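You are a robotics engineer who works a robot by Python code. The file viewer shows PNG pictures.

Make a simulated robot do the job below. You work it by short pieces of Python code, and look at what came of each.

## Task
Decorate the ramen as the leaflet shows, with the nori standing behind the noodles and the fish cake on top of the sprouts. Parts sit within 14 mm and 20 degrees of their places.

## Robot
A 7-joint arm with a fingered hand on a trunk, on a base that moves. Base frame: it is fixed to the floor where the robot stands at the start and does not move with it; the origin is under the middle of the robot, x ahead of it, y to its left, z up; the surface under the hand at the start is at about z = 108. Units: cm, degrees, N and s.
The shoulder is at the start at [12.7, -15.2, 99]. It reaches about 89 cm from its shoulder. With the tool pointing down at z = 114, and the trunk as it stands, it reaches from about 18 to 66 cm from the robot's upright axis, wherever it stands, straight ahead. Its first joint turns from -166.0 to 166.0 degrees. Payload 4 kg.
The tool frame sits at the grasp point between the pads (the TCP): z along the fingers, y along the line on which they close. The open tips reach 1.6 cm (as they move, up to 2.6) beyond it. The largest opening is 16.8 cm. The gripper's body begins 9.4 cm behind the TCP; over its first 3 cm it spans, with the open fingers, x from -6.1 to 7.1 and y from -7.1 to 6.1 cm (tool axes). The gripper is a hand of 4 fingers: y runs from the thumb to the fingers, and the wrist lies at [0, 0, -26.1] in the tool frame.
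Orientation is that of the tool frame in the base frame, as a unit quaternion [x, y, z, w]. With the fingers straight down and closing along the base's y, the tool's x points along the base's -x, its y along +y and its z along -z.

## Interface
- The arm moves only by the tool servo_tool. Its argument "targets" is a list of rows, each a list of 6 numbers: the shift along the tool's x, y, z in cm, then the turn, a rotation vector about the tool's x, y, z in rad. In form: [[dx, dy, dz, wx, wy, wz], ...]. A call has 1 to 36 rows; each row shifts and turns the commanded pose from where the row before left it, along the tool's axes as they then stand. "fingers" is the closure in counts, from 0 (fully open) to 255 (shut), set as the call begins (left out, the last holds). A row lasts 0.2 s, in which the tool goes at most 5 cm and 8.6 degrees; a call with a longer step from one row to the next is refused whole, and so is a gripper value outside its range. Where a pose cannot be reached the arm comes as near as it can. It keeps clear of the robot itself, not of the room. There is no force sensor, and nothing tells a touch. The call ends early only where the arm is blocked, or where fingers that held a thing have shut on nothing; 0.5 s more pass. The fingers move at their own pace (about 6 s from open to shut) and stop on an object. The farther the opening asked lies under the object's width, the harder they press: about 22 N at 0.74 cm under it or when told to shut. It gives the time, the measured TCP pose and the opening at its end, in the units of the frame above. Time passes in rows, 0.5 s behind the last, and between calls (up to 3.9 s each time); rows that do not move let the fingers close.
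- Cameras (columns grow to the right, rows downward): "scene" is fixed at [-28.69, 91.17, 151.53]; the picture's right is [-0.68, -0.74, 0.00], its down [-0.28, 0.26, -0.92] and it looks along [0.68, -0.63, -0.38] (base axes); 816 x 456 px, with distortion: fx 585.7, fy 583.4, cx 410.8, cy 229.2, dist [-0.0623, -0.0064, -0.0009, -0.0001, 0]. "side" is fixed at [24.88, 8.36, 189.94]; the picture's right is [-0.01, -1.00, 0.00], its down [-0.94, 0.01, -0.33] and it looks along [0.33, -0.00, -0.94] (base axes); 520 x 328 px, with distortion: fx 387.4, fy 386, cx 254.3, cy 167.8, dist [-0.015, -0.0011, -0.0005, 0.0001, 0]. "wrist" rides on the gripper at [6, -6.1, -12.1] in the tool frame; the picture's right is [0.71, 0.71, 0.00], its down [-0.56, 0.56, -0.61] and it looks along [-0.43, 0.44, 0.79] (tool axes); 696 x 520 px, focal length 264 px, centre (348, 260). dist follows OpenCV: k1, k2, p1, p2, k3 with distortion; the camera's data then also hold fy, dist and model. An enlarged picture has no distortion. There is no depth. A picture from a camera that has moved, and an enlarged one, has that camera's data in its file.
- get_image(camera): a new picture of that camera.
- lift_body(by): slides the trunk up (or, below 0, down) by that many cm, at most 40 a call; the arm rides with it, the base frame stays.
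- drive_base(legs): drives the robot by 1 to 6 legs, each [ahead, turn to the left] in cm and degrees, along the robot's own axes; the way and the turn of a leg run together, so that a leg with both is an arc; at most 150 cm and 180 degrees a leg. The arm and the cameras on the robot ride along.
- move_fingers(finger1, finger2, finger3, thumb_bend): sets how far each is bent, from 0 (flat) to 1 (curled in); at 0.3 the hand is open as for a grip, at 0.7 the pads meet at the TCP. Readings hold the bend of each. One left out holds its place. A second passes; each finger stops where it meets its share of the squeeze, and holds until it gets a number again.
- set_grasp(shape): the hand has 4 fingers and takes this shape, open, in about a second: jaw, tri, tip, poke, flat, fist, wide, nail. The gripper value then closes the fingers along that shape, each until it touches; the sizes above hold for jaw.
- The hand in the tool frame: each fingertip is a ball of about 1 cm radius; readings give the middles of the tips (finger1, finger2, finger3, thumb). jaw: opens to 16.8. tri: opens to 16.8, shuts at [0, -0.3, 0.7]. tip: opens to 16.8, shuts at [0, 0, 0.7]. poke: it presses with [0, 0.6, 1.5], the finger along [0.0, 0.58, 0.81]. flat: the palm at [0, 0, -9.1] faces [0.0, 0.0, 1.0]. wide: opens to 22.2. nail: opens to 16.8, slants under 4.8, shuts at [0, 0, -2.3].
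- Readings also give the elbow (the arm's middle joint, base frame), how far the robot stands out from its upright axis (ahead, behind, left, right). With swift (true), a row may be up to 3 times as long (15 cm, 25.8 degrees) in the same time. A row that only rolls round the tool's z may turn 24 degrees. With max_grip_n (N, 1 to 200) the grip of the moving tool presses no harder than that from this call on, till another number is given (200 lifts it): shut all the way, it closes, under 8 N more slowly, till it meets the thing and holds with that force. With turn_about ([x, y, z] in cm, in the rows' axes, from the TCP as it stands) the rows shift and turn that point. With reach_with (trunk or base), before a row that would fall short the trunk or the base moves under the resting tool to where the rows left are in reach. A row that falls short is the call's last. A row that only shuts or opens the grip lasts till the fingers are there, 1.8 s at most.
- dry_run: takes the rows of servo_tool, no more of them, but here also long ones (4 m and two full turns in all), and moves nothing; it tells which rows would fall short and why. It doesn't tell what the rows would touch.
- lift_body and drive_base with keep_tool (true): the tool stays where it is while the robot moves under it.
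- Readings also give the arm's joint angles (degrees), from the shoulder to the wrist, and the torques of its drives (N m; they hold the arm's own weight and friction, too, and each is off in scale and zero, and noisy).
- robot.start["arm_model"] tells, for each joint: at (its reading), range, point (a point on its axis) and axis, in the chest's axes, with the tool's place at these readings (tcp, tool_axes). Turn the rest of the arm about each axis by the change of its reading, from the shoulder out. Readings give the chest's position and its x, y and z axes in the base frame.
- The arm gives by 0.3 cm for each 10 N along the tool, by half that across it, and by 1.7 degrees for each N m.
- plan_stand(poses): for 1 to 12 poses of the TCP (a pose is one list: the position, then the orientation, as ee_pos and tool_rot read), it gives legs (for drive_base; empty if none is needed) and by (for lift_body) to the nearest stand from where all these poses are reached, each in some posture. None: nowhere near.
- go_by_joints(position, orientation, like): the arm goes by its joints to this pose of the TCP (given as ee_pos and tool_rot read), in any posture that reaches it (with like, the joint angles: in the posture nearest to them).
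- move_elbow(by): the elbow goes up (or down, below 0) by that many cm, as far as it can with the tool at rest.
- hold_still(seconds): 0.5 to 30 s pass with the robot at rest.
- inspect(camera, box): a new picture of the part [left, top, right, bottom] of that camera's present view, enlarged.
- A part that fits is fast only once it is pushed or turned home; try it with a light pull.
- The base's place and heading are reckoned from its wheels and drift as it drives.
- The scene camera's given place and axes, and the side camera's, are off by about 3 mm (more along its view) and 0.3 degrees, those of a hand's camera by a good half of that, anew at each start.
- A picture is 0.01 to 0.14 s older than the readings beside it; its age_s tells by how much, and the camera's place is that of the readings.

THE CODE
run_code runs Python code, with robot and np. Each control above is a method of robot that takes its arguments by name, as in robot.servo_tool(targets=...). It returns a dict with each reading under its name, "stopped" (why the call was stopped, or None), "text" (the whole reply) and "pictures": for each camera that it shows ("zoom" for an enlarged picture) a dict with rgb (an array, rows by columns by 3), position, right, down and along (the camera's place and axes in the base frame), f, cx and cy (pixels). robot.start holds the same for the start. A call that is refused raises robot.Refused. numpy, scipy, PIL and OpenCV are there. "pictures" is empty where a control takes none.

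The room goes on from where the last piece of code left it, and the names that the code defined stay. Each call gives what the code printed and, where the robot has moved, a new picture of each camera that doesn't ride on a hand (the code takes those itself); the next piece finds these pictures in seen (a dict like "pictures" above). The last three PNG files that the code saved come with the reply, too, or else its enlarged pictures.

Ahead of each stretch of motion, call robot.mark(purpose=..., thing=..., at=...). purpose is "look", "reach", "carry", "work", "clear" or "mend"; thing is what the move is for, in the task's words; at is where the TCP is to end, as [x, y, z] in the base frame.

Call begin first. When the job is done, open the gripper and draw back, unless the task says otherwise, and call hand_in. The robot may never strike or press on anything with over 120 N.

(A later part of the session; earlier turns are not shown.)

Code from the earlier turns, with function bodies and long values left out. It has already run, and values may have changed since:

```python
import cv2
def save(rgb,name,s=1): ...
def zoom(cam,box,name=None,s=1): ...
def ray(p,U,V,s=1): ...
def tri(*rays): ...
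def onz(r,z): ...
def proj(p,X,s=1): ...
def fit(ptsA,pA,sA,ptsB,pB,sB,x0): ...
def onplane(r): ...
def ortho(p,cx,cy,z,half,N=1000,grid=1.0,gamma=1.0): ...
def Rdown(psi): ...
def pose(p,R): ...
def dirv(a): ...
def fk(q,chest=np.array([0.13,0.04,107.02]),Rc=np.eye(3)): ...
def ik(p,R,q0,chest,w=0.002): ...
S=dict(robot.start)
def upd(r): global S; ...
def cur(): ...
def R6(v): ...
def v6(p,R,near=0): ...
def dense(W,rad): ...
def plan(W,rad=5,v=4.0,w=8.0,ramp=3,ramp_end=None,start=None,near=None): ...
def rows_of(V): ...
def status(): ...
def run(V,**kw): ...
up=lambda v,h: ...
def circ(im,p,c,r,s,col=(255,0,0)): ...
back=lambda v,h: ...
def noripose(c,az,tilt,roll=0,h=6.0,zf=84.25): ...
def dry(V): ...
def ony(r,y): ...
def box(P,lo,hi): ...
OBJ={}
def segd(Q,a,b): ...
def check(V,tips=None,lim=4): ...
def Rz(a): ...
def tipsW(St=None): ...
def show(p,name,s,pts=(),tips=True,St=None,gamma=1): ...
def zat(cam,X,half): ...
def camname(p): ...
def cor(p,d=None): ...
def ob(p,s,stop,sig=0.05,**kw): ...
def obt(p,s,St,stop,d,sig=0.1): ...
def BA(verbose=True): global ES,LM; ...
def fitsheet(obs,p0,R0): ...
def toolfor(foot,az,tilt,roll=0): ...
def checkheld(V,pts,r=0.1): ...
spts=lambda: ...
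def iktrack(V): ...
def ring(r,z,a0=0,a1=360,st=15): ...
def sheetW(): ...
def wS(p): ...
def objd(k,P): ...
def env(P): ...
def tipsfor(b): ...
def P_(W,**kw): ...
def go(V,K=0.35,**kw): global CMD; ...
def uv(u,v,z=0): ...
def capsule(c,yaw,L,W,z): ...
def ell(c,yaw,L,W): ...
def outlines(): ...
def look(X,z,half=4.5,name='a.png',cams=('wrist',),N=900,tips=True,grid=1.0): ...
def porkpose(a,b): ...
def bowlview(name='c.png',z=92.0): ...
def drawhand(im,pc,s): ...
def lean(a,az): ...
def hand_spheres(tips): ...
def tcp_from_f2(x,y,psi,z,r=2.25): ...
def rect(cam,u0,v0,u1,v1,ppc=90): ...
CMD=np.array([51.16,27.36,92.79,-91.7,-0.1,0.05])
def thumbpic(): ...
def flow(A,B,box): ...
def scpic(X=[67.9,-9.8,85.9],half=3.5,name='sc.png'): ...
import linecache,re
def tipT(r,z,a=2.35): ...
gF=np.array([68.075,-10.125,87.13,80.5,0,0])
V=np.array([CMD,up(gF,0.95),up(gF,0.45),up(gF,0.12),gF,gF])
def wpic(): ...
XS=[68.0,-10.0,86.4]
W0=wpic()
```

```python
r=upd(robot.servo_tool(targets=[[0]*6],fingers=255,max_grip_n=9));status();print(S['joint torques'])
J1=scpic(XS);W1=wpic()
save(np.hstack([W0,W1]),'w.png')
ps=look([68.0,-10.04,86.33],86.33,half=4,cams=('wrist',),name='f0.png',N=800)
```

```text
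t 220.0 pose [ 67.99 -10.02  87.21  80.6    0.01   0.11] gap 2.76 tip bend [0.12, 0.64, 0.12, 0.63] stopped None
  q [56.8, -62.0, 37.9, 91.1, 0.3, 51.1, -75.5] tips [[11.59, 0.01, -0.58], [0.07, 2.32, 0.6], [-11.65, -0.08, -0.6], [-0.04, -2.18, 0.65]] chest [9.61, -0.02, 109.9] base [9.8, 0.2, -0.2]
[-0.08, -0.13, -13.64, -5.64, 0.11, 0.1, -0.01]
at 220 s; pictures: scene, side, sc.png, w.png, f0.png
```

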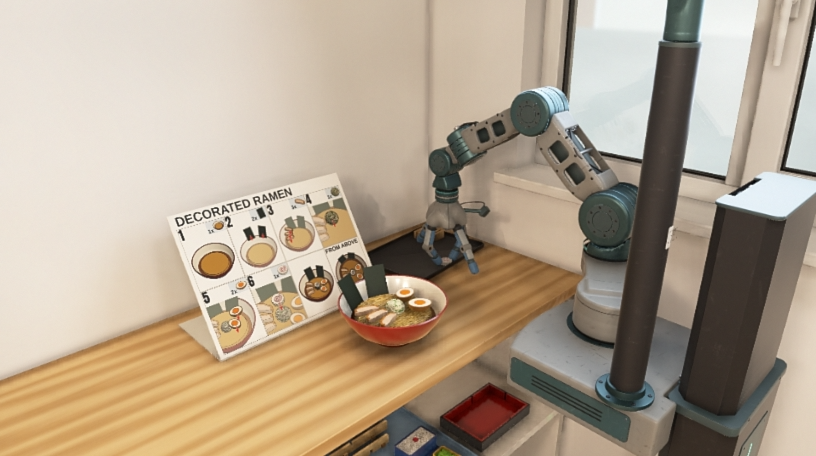

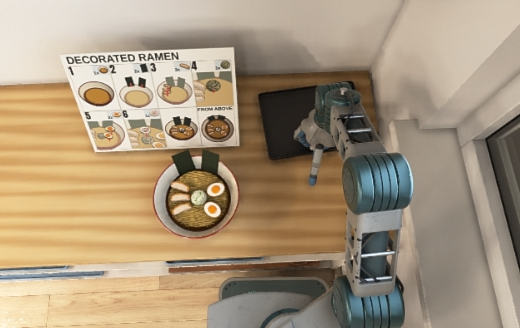

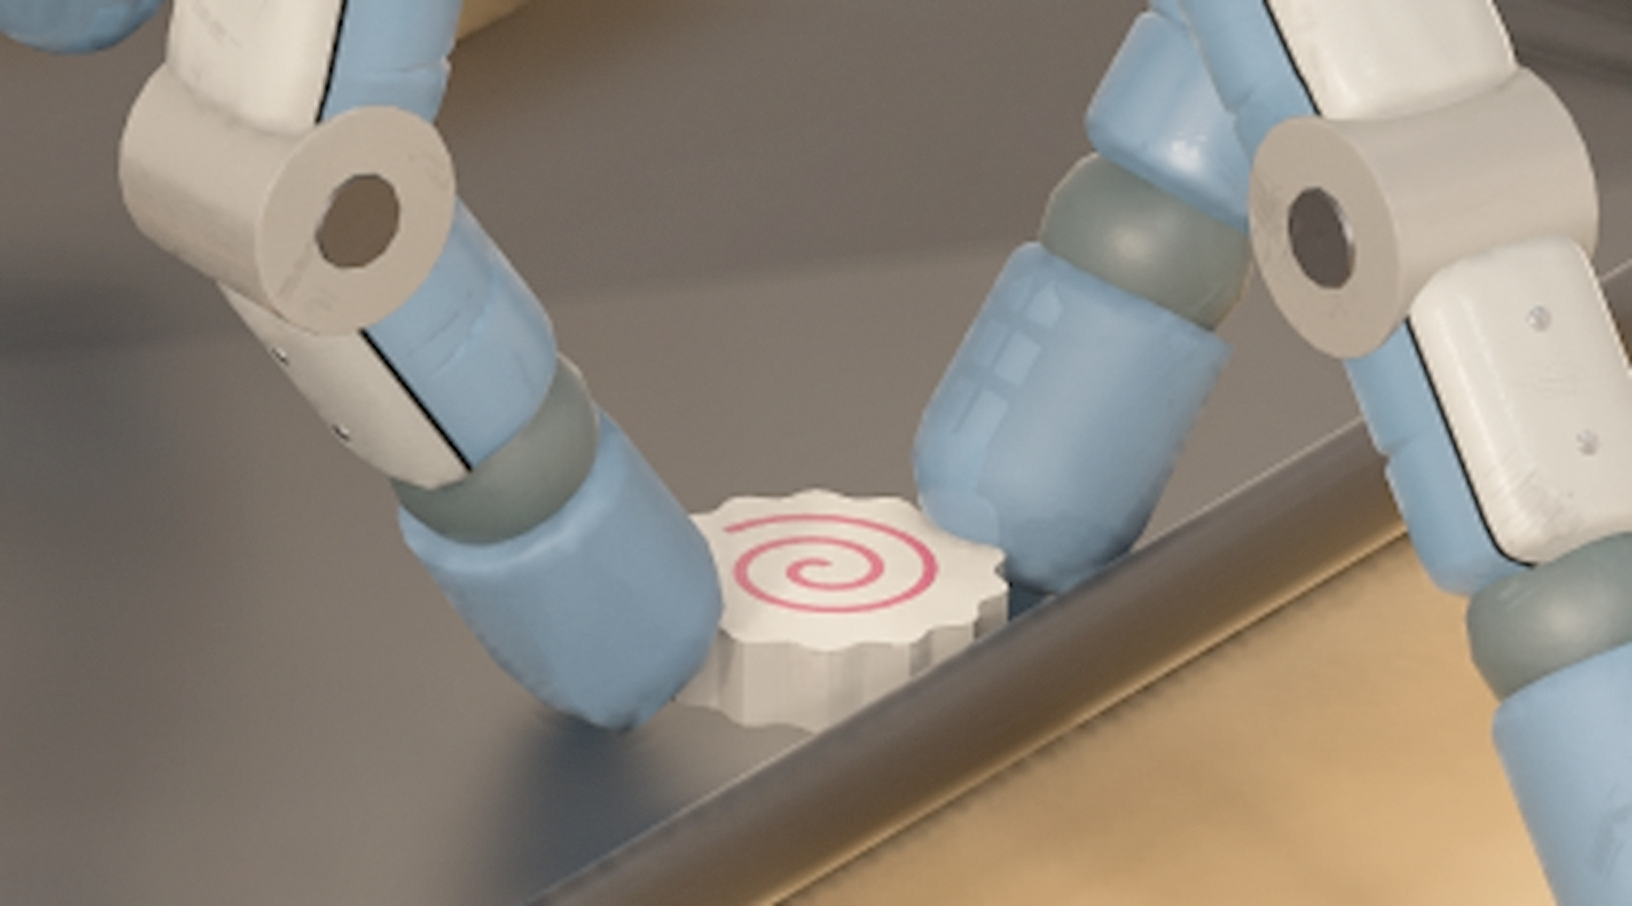

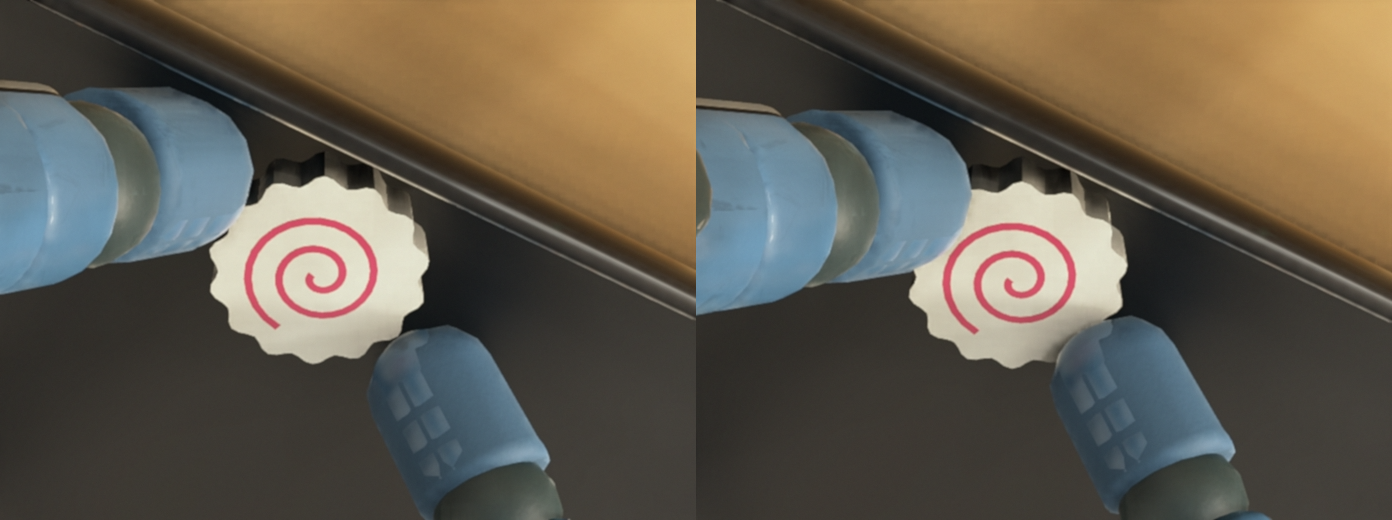

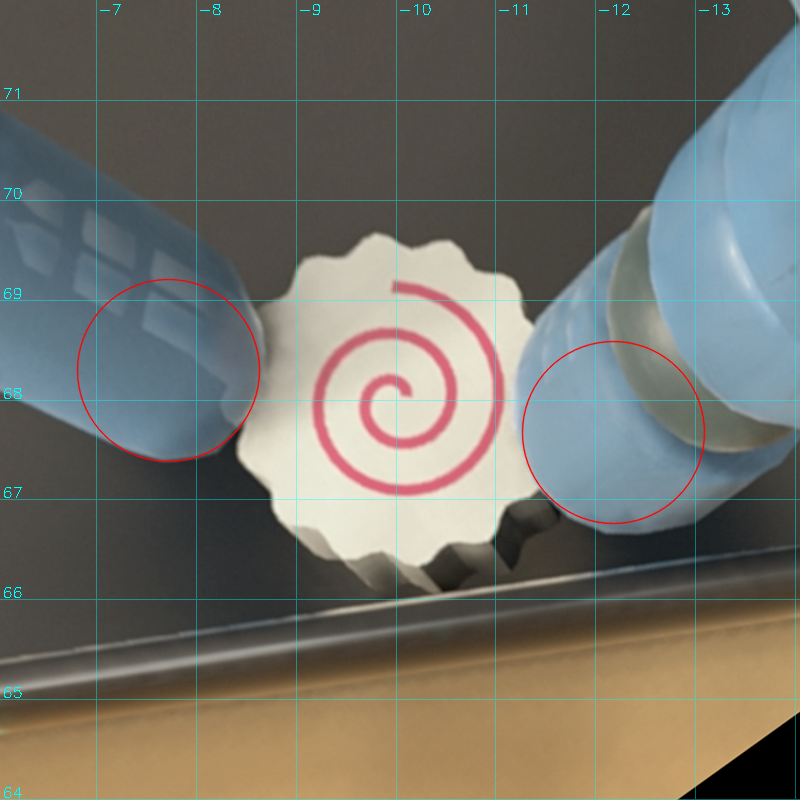

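```python
robot.mark(purpose='carry',thing='fish cake',at=[51.1,22.4,94.95])
r=upd(robot.servo_tool(targets=[[0]*6],max_grip_n=2.5));status();print(S['joint torques'])
J2=scpic(XS);W2=wpic()
if S['finger_gap']<3.0:
    g0=CMD.copy()
    r=go(np.array([up(g0,h) for h in (0,0.08,0.25,0.55,0.85,1.0)]),K=0.0)
J3=scpic(XS);W3=wpic()
save(np.hstack([W1,W2,W3]),'w.png')
save(np.hstack([J1[200:800,300:1300],J2[200:800,300:1300]]),'sc3.png')
```

```text
t 220.7 pose [ 67.99 -10.02  87.24  80.6    0.01   0.11] gap 2.61 tip bend [0.21, 0.64, 0.2, 0.64] stopped None
  q [56.8, -62.0, 37.9, 91.1, 0.3, 51.1, -75.5] tips [[10.62, 0.03, 0.01], [0.0, 2.28, 0.72], [-10.58, 0.01, -0.05], [-0.03, -2.27, 0.68]] chest [9.6, -0.01, 109.91] base [9.8, 0.2, -0.2]
[-0.23, 0.0, -13.55, -5.74, 0.12, 0.18, -0.01]
t 222.1 pose [ 68.09 -10.17  88.11  80.6    0.01   0.11] gap 2.61 tip bend [0.14, 0.64, 0.15, 0.64] stopped None
  q [56.7, -61.7, 36.6, 90.9, 0.4, 52.5, -75.7] tips [[11.31, 0.06, -0.28], [0.0, 2.28, 0.72], [-11.27, 0.03, -0.41], [-0.01, -2.28, 0.72]] chest [9.62, -0.02, 109.91] base [9.8, 0.2, -0.2]
  resid [ 0.02 -0.04 -0.02  0.1   0.01  0.11] torques [-0.95, 0.13, -14.04, -6.45, 0.07, 0.18, 0.01]
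at 222 s; pictures: scene, side, sc.png, sc3.png
```

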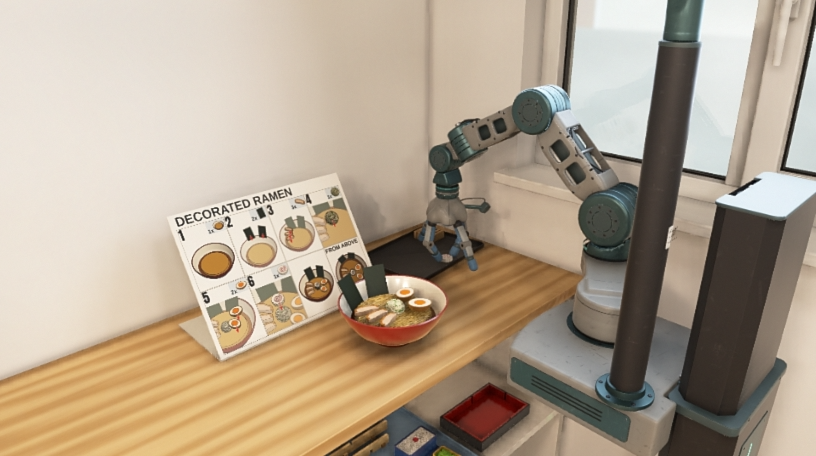

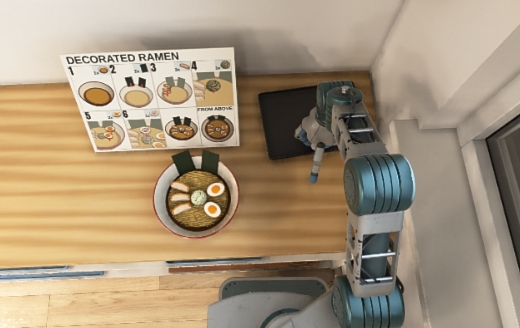

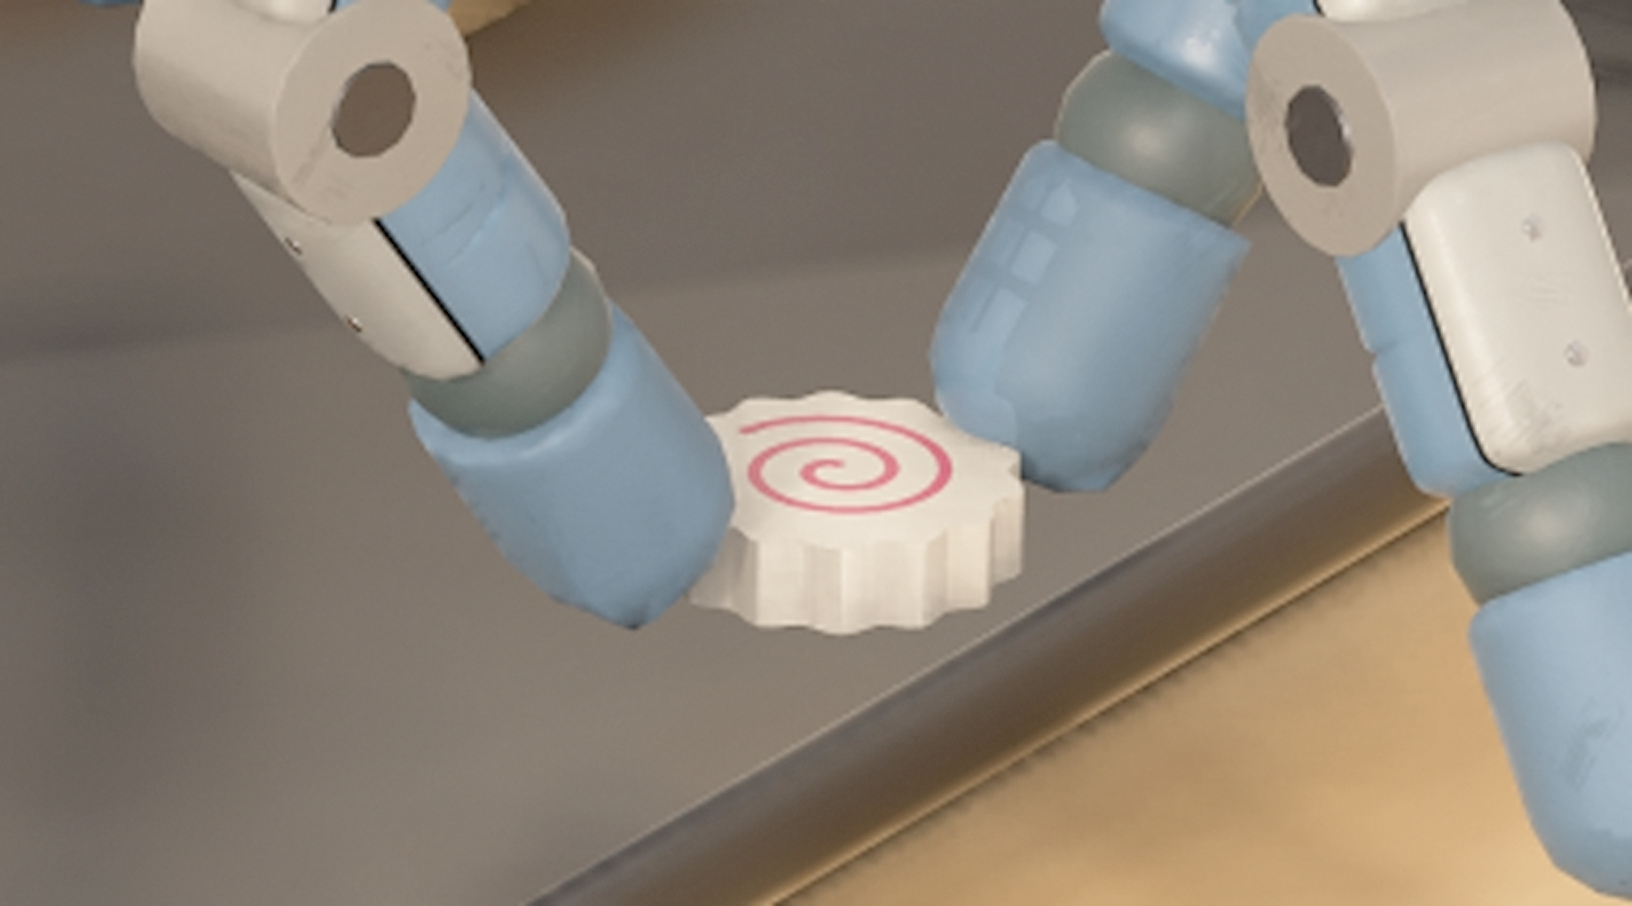

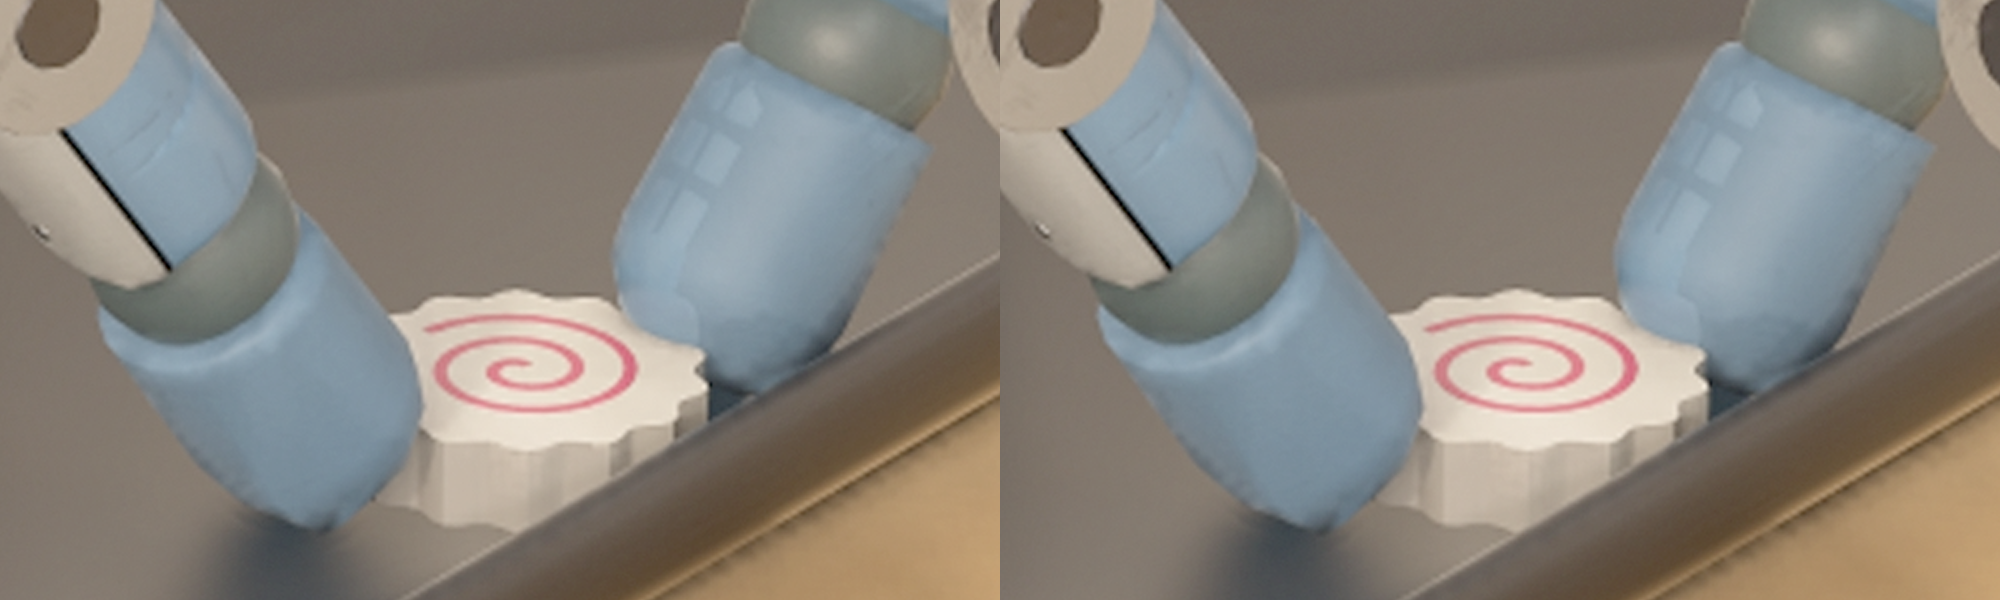

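```python
OBJ.pop('fish',None)
def spiral(W):
    w=W.astype(float);m=np.clip(w[...,0]-w[...,1]-25,0,None)*(w[...,2]>w[...,1])
    m[:190]=0;m[360:]=0;m[:,:225]=0;m[:,410:]=0
    yy,xx=np.mgrid[:m.shape[0],:m.shape[1]];c=np.array([(m*xx).sum(),(m*yy).sum()])/m.sum()
    return c,np.sqrt((m*((xx-c[0])**2+(yy-c[1])**2)).sum()/m.sum())
for W in (W0,W1,W2,W3): print(spiral(W))
def sub(A,B,box,off=(0,0),s=14):
    a=cv2.cvtColor(A,cv2.COLOR_RGB2GRAY).astype(np.float32);b=cv2.cvtColor(B,cv2.COLOR_RGB2GRAY).astype(np.float32)
    x0,y0,x1,y1=box;ox,oy=off
    res=cv2.matchTemplate(b[y0+oy-s:y1+oy+s,x0+ox-s:x1+ox+s],a[y0:y1,x0:x1],cv2.TM_CCOEFF_NORMED)
    _,m,_,l=cv2.minMaxLoc(res);x,y=l
    q=lambda a,b,c:0.5*(a-c)/(a-2*b+c)
    return np.array([x-s+ox+q(*res[y,x-1:x+2]),y-s+oy+q(*res[y-1:y+2,x]),m])
print('f2',sub(J2,J3,(380,450,600,640),(15,-102)),'th',sub(J2,J3,(930,230,1240,440),(15,-102)),'cake',sub(J2,J3,(740,505,940,620),(15,-100)))
save(np.hstack([W2,W3]),'w.png')
vF=np.array([51.1,22.4,94.95,51,0,0])
Vc=P_([[67.3,-9,92,78,0,0],[58,5,99.5,62,0,0],[51.8,18,100,52,0,0],up(vF,3.5),up(vF,1.5)],v=3.3,w=6.5,rad=4);print(len(Vc)-1);check(Vc);dry(Vc)
print(Vc)
```

```text
(array([310.13, 268.39]), np.float64(49.06864238231632))
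(array([312.72, 272.54]), np.float64(48.838082104832374))
(array([312.65, 271.82]), np.float64(48.85730336840406))
(array([311.91, 269.08]), np.float64(48.73624995745912))
f2 [  12.88 -106.13    0.99] th [  15.44 -101.92    0.97] cake [ 14.05 -98.9    0.98]
16
clear: {'table': (0.89, 0, 11), 'bowl': (2.01, 16, 0), 'noodles': (3.86, 16, 11), 'holdN': (3.57, 0, 22), 'nR': (1.15, 16, 22), 'p3': (3.46, 16, 11), 'p1': (2.88, 16, 11), 'p2': (2.68, 16, 11), 'spr': (1.61, 16, 11), 'e1': (2.61, 16, 33), 'e2': (1.88, 16, 33)} rows 16
[[ 68.08 -10.12  88.13  80.5    0.     0.  ]
 [ 67.93  -9.91  88.84  80.04   0.     0.  ]
 [ 67.46  -9.22  90.45  78.78   0.     0.  ]
 [ 66.34  -7.55  92.53  76.44   0.     0.  ]
 [ 64.77  -5.19  94.04  73.65   0.     0.  ]
 [ 63.14  -2.74  95.35  70.85   0.     0.  ]
 [ 61.52  -0.29  96.66  68.05   0.     0.  ]
 [ 59.89   2.16  97.97  65.25   0.     0.  ]
 [ 58.3    4.75  99.02  62.55   0.     0.  ]
 [ 56.8    7.54  99.56  60.07   0.     0.  ]
 [ 55.4   10.44  99.71  57.81   0.     0.  ]
 [ 54.02  13.35  99.82  55.58   0.     0.  ]
 [ 52.68  16.27  99.87  53.42   0.     0.  ]
 [ 51.64  19.29  99.49  51.78   0.     0.  ]
 [ 51.22  21.67  98.39  51.17   0.     0.  ]
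 [ 51.1   22.38  96.99  51.     0.     0.  ]
 [ 51.1   22.4   96.45  51.     0.     0.  ]]
at 222 s; pictures: scene, side, w.png
```

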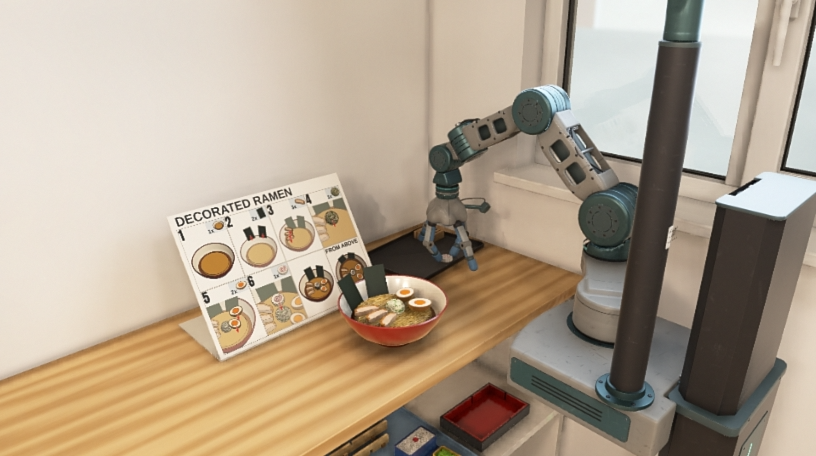

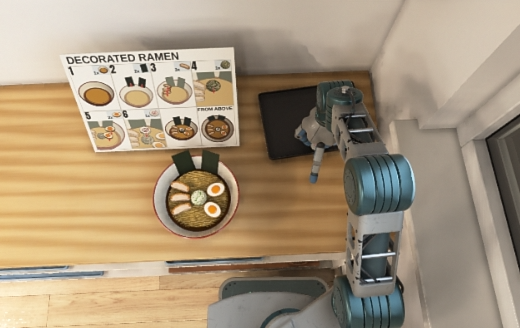

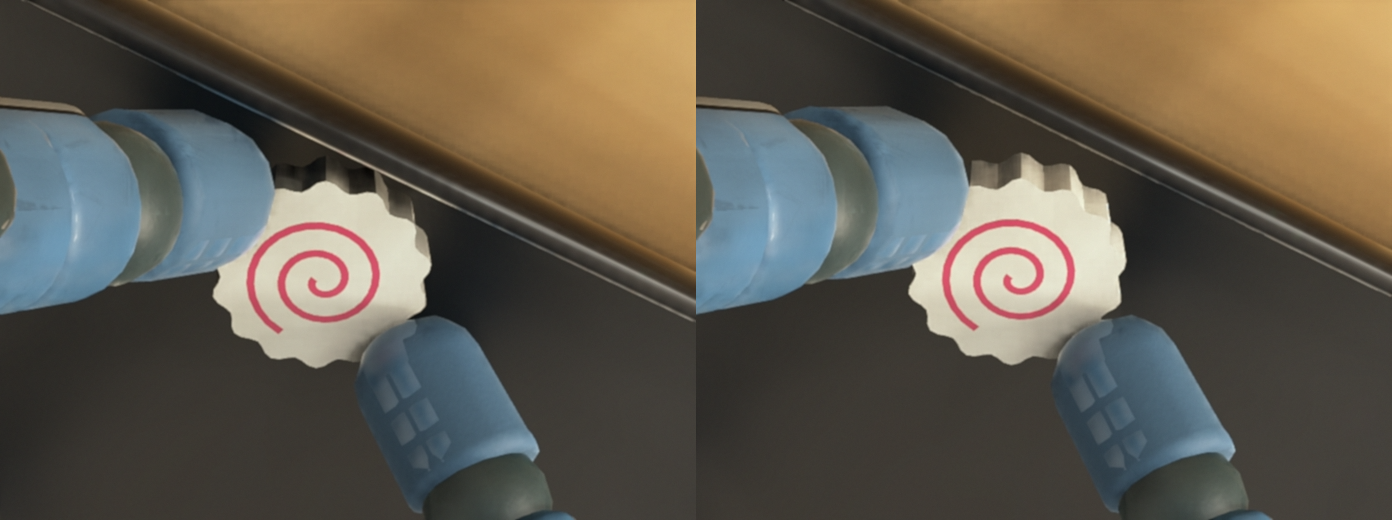

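```python
g0=CMD.copy()
r=go(np.array([up(g0,h) for h in (0,0.15,0.4,0.6)]),K=0.0)
J4=scpic(XS);W4=wpic()
for W in (W2,W3,W4): print(spiral(W))
print('f2',sub(J3,J4,(395,348,615,538),(0,-62)),'th',sub(J3,J4,(945,128,1240,338),(0,-62)),'cake',sub(J3,J4,(755,405,955,520),(0,-60)))
save(np.hstack([W3,W4]),'w.png')
```

```text
t 223.0 pose [ 68.08 -10.16  88.79  80.6   -0.1    0.12] gap 2.61 tip bend [0.14, 0.64, 0.15, 0.64] stopped None
  q [56.6, -61.6, 35.9, 90.8, 0.4, 53.3, -75.8] tips [[11.31, 0.06, -0.28], [0.0, 2.28, 0.72], [-11.27, 0.03, -0.41], [-0.01, -2.28, 0.72]] chest [9.61, -0.02, 109.91] base [9.8, 0.2, -0.2]
  resid [ 0.   -0.04  0.06  0.1  -0.1   0.12] torques [-0.84, 0.23, -13.84, -6.36, 0.08, 0.16, -0.01]
(array([312.65, 271.82]), np.float64(48.85730336840406))
(array([311.91, 269.08]), np.float64(48.73624995745912))
(array([311.95, 269.05]), np.float64(48.74350794914154))
f2 [ -0.69 -63.81   0.99] th [ -0.03 -62.15   0.99] cake [ -0.28 -62.21   0.98]
at 223 s; pictures: scene, side, sc.png, w.png
```

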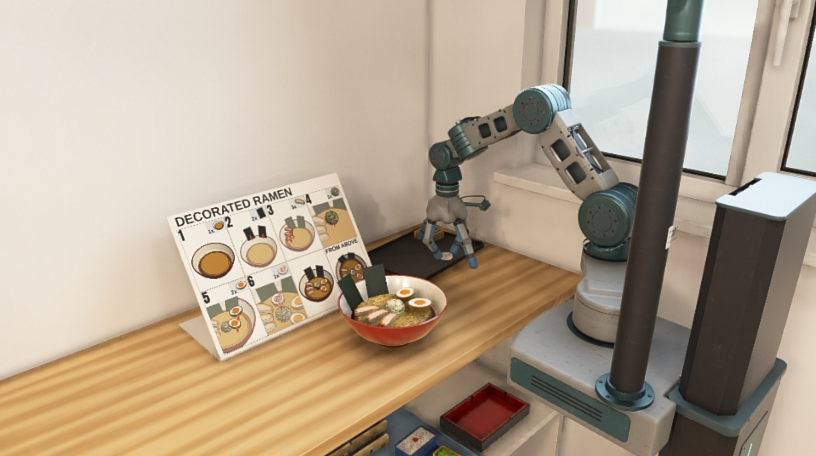

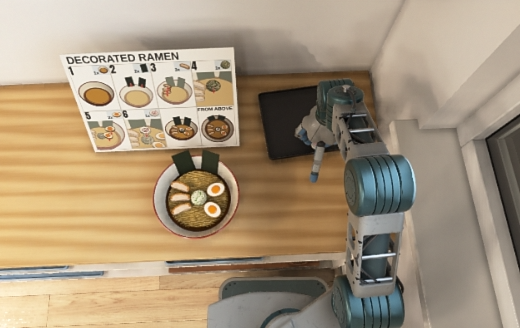

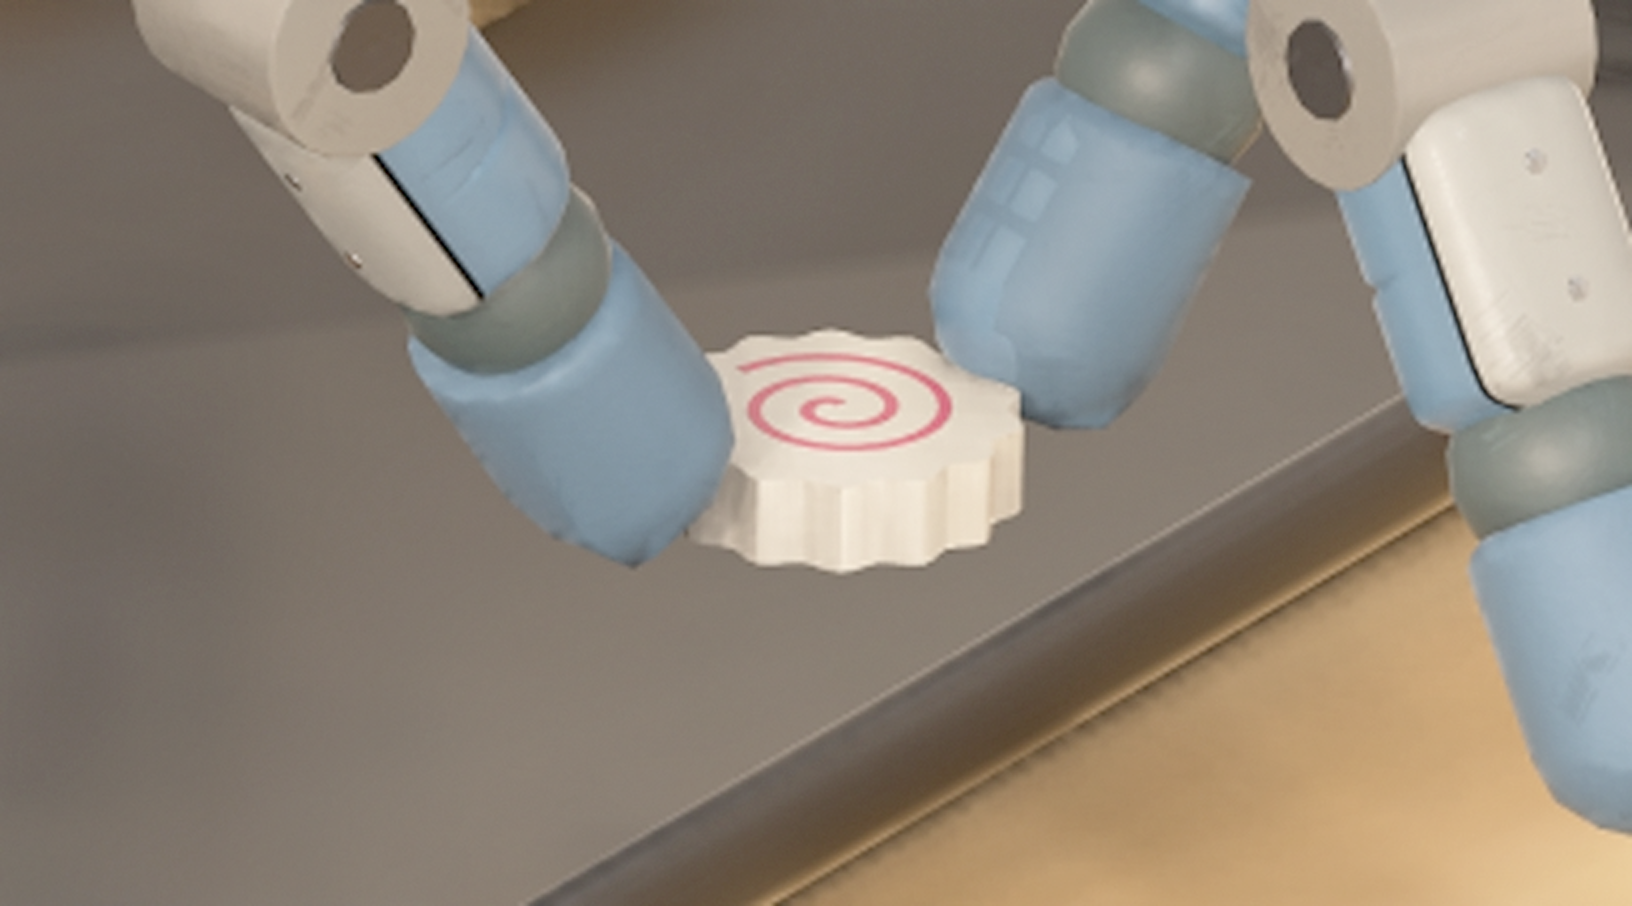

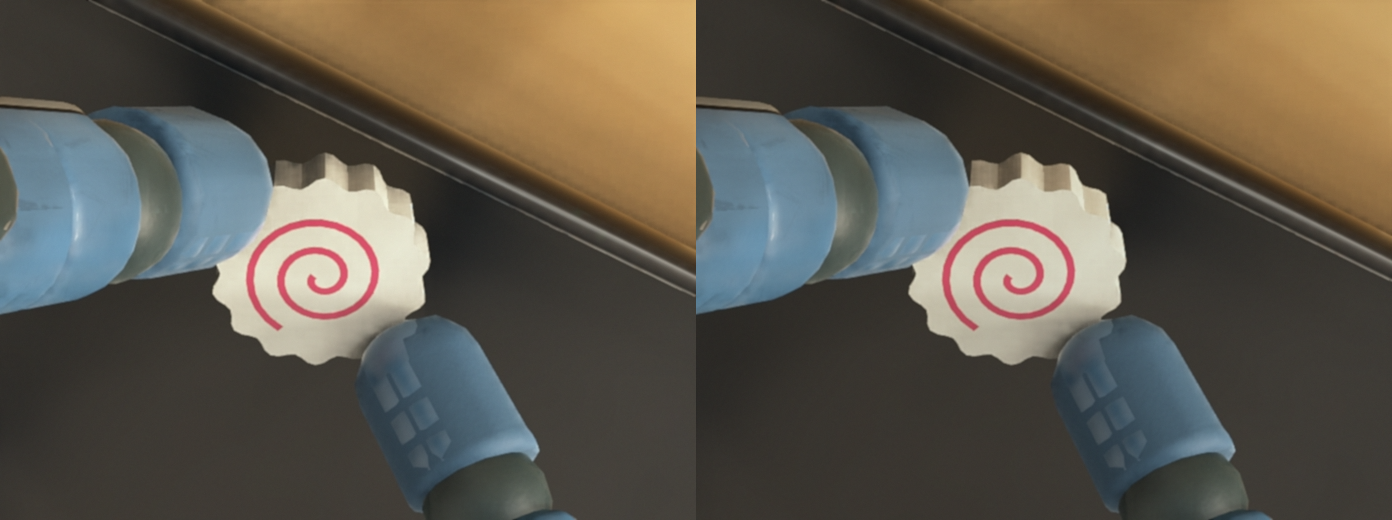

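```python
vF=np.array([51.1,22.42,94.9,50.5,0,0])
Vc=P_([[67.0,-8.6,92.5,78,0,0],[58,5,99.5,61,0,0],[51.8,18,100,51,0,0],up(vF,3.5),up(vF,1.5)],v=2.6,w=5,rad=4,ramp=4,ramp_end=5);print(len(Vc)-1);check(Vc)
r=go(Vc)
W5=wpic();print(spiral(W5))
ps=look([51.1,22.4,93.15],93.15,half=5,cams=('wrist','side'),name='f0.png',N=800)
J5=scpic([51.1,22.4,94.2],4.5)
p=zat('scene',[53,21,95],11);save(cv2.resize(p['rgb'].astype(np.uint8),None,fx=2,fy=2,interpolation=cv2.INTER_CUBIC),'sc2.png')
```

```text
21
clear: {'table': (1.49, 0, 11), 'bowl': (1.96, 21, 0), 'noodles': (3.81, 21, 11), 'holdN': (3.72, 0, 22), 'nR': (1.22, 21, 22), 'p3': (3.43, 21, 11), 'p1': (2.83, 21, 11), 'p2': (2.63, 21, 11), 'spr': (1.56, 21, 33), 'e1': (2.59, 21, 33), 'e2': (1.83, 21, 33)} rows 21
t 227.6 pose [51.06 22.51 96.4  50.74  0.    0.  ] gap 2.61 tip bend [0.14, 0.64, 0.15, 0.64] stopped None
  q [33.6, -89.2, 18.4, 101.7, 0.0, 59.9, 5.0] tips [[11.31, 0.06, -0.28], [0.0, 2.28, 0.72], [-11.27, 0.03, -0.41], [-0.01, -2.28, 0.72]] chest [9.62, 0.0, 109.87] base [9.8, 0.2, -0.2]
  resid [-0.04  0.09  0.    0.24  0.    0.  ] torques [0.22, -0.05, -11.38, -6.36, -0.09, 0.01, 0.01]
(array([312.34, 270.72]), np.float64(48.7031283865021))
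at 228 s; pictures: scene, side, f0.png, sc.png, sc2.png
```

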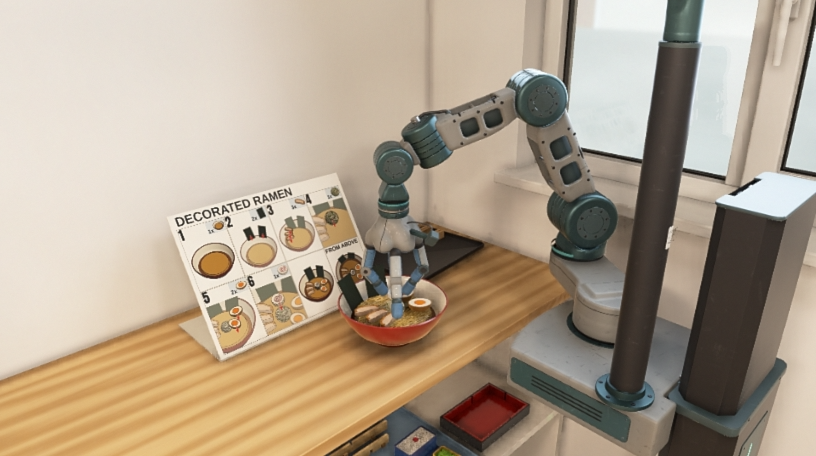

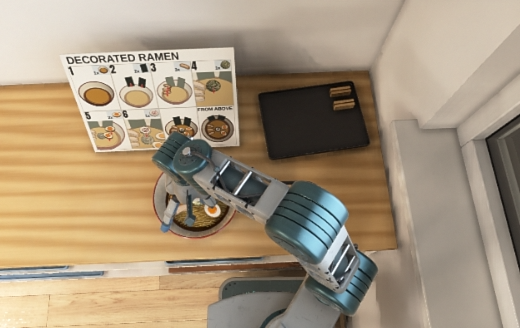

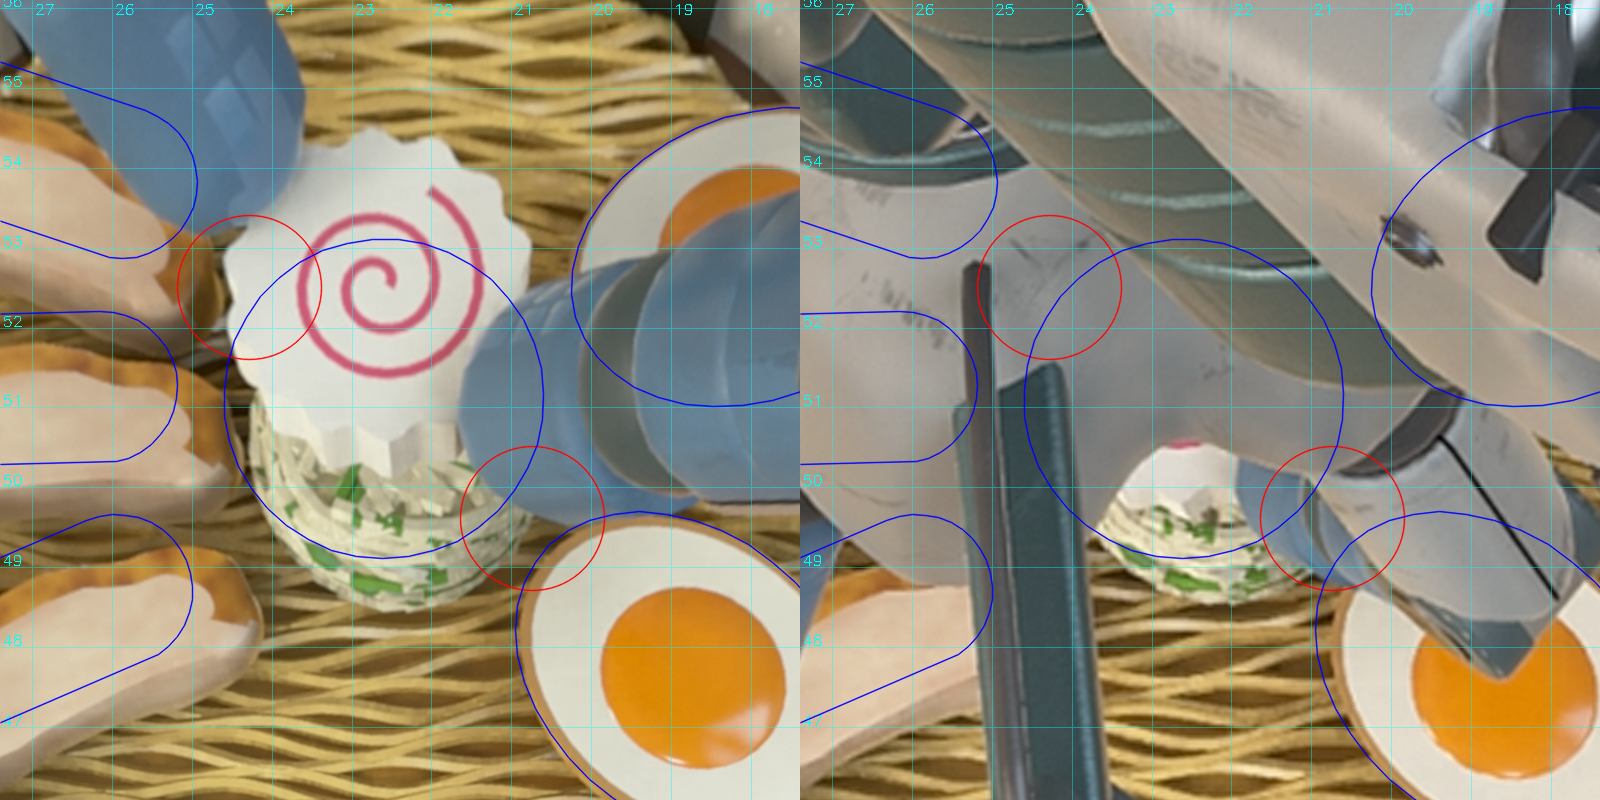

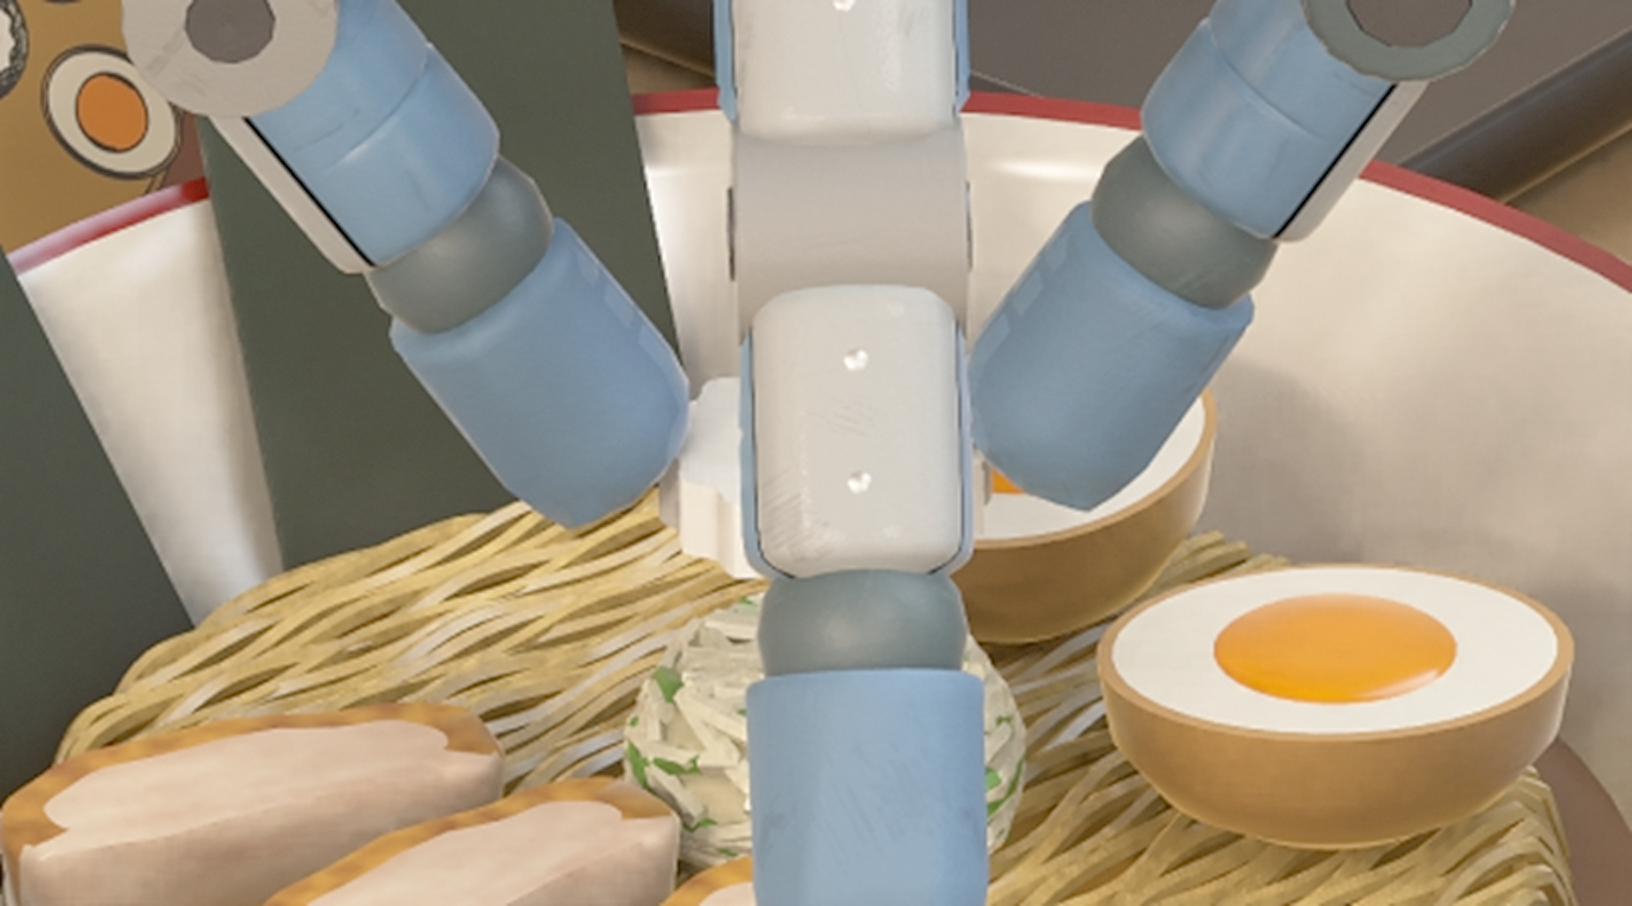

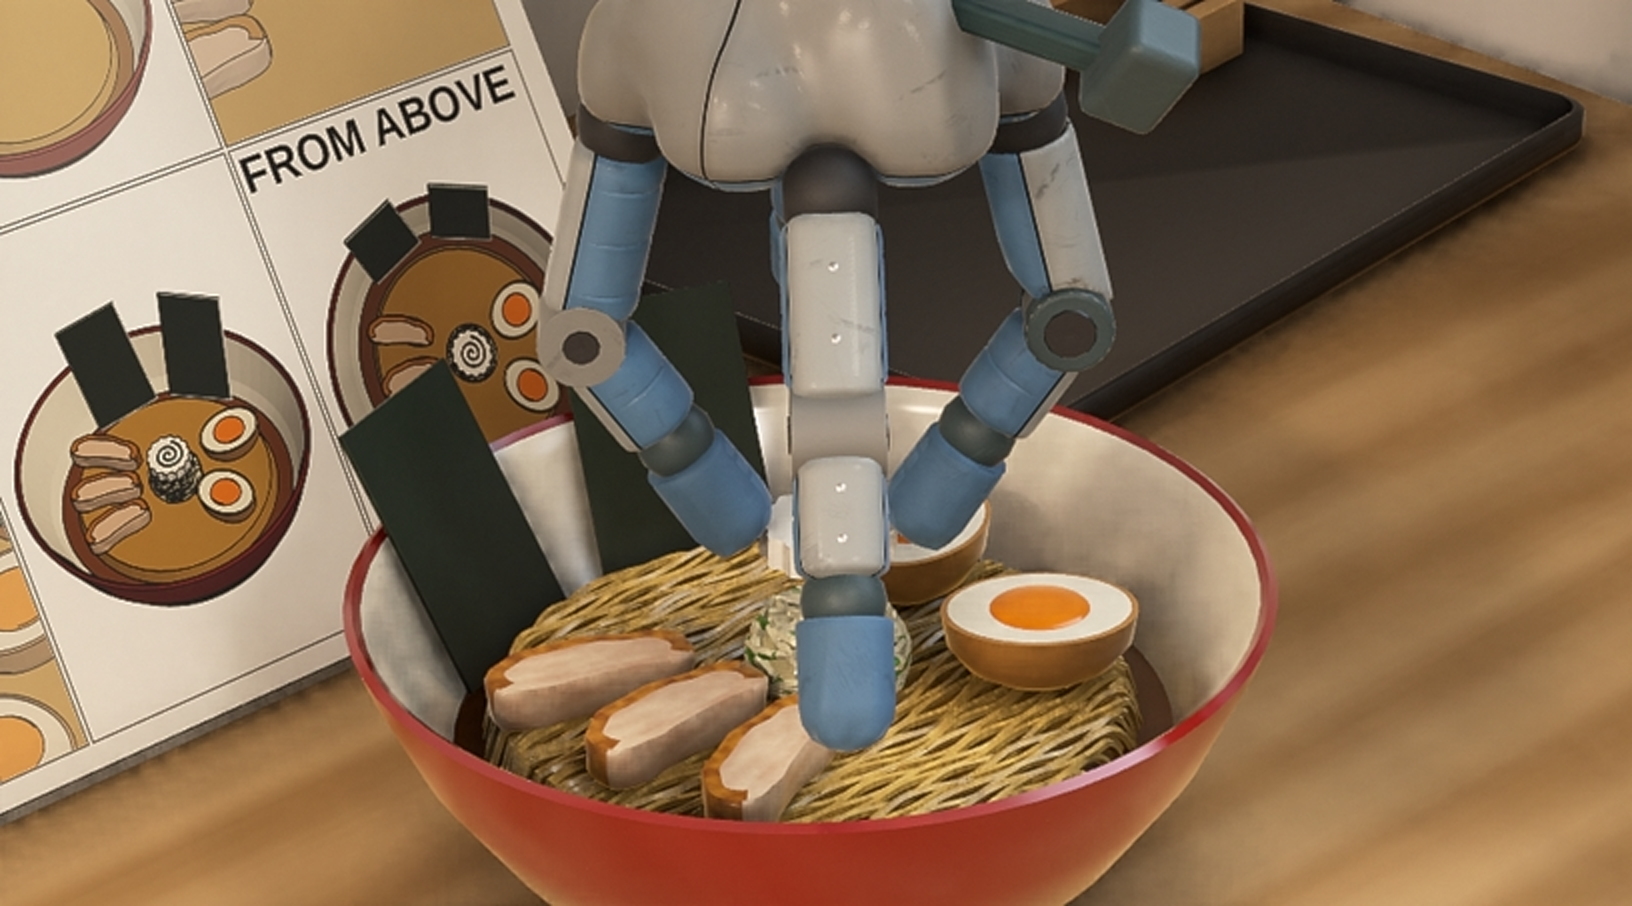

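```python
vF=np.array([51.15,22.37,94.85,50.5,0,0])
V=np.array([CMD,up(vF,1.25),up(vF,0.75),up(vF,0.33),up(vF,0.08),vF]);check(V)
r=go(V,K=0.0)
W6=wpic();print(spiral(W6))
ps=look([51.1,22.4,93.9],93.9,half=5,cams=('wrist','side'),name='f0.png',N=800)
J6=scpic([51.1,22.4,94.2],4.5)
save(np.hstack([W5,W6]),'w.png')
```

```text
clear: {'bowl': (0.41, 5, 0), 'noodles': (2.26, 5, 11), 'nR': (1.0, 5, 22), 'p3': (2.29, 5, 11), 'p1': (1.38, 5, 11), 'p2': (1.15, 5, 11), 'spr': (0.03, 5, 11), 'e1': (1.51, 5, 33), 'e2': (0.3, 5, 33)} rows 5
t 228.7 pose [51.22 22.37 94.75 50.74 -0.15 -0.07] gap 2.61 tip bend [0.14, 0.64, 0.15, 0.64] stopped None
  q [33.9, -89.4, 19.8, 103.0, 0.0, 57.1, 4.8] tips [[11.31, 0.06, -0.28], [0.0, 2.28, 0.72], [-11.27, 0.03, -0.41], [-0.01, -2.28, 0.72]] chest [9.62, 0.0, 109.87] base [9.8, 0.2, -0.2]
  resid [ 0.07  0.   -0.1   0.24 -0.15 -0.07] torques [0.0, -0.49, -11.55, -5.98, 0.01, 0.02, 0.02]
(array([312.34, 270.68]), np.float64(48.69097540977959))
at 229 s; pictures: scene, side, f0.png, sc.png, w.png
```

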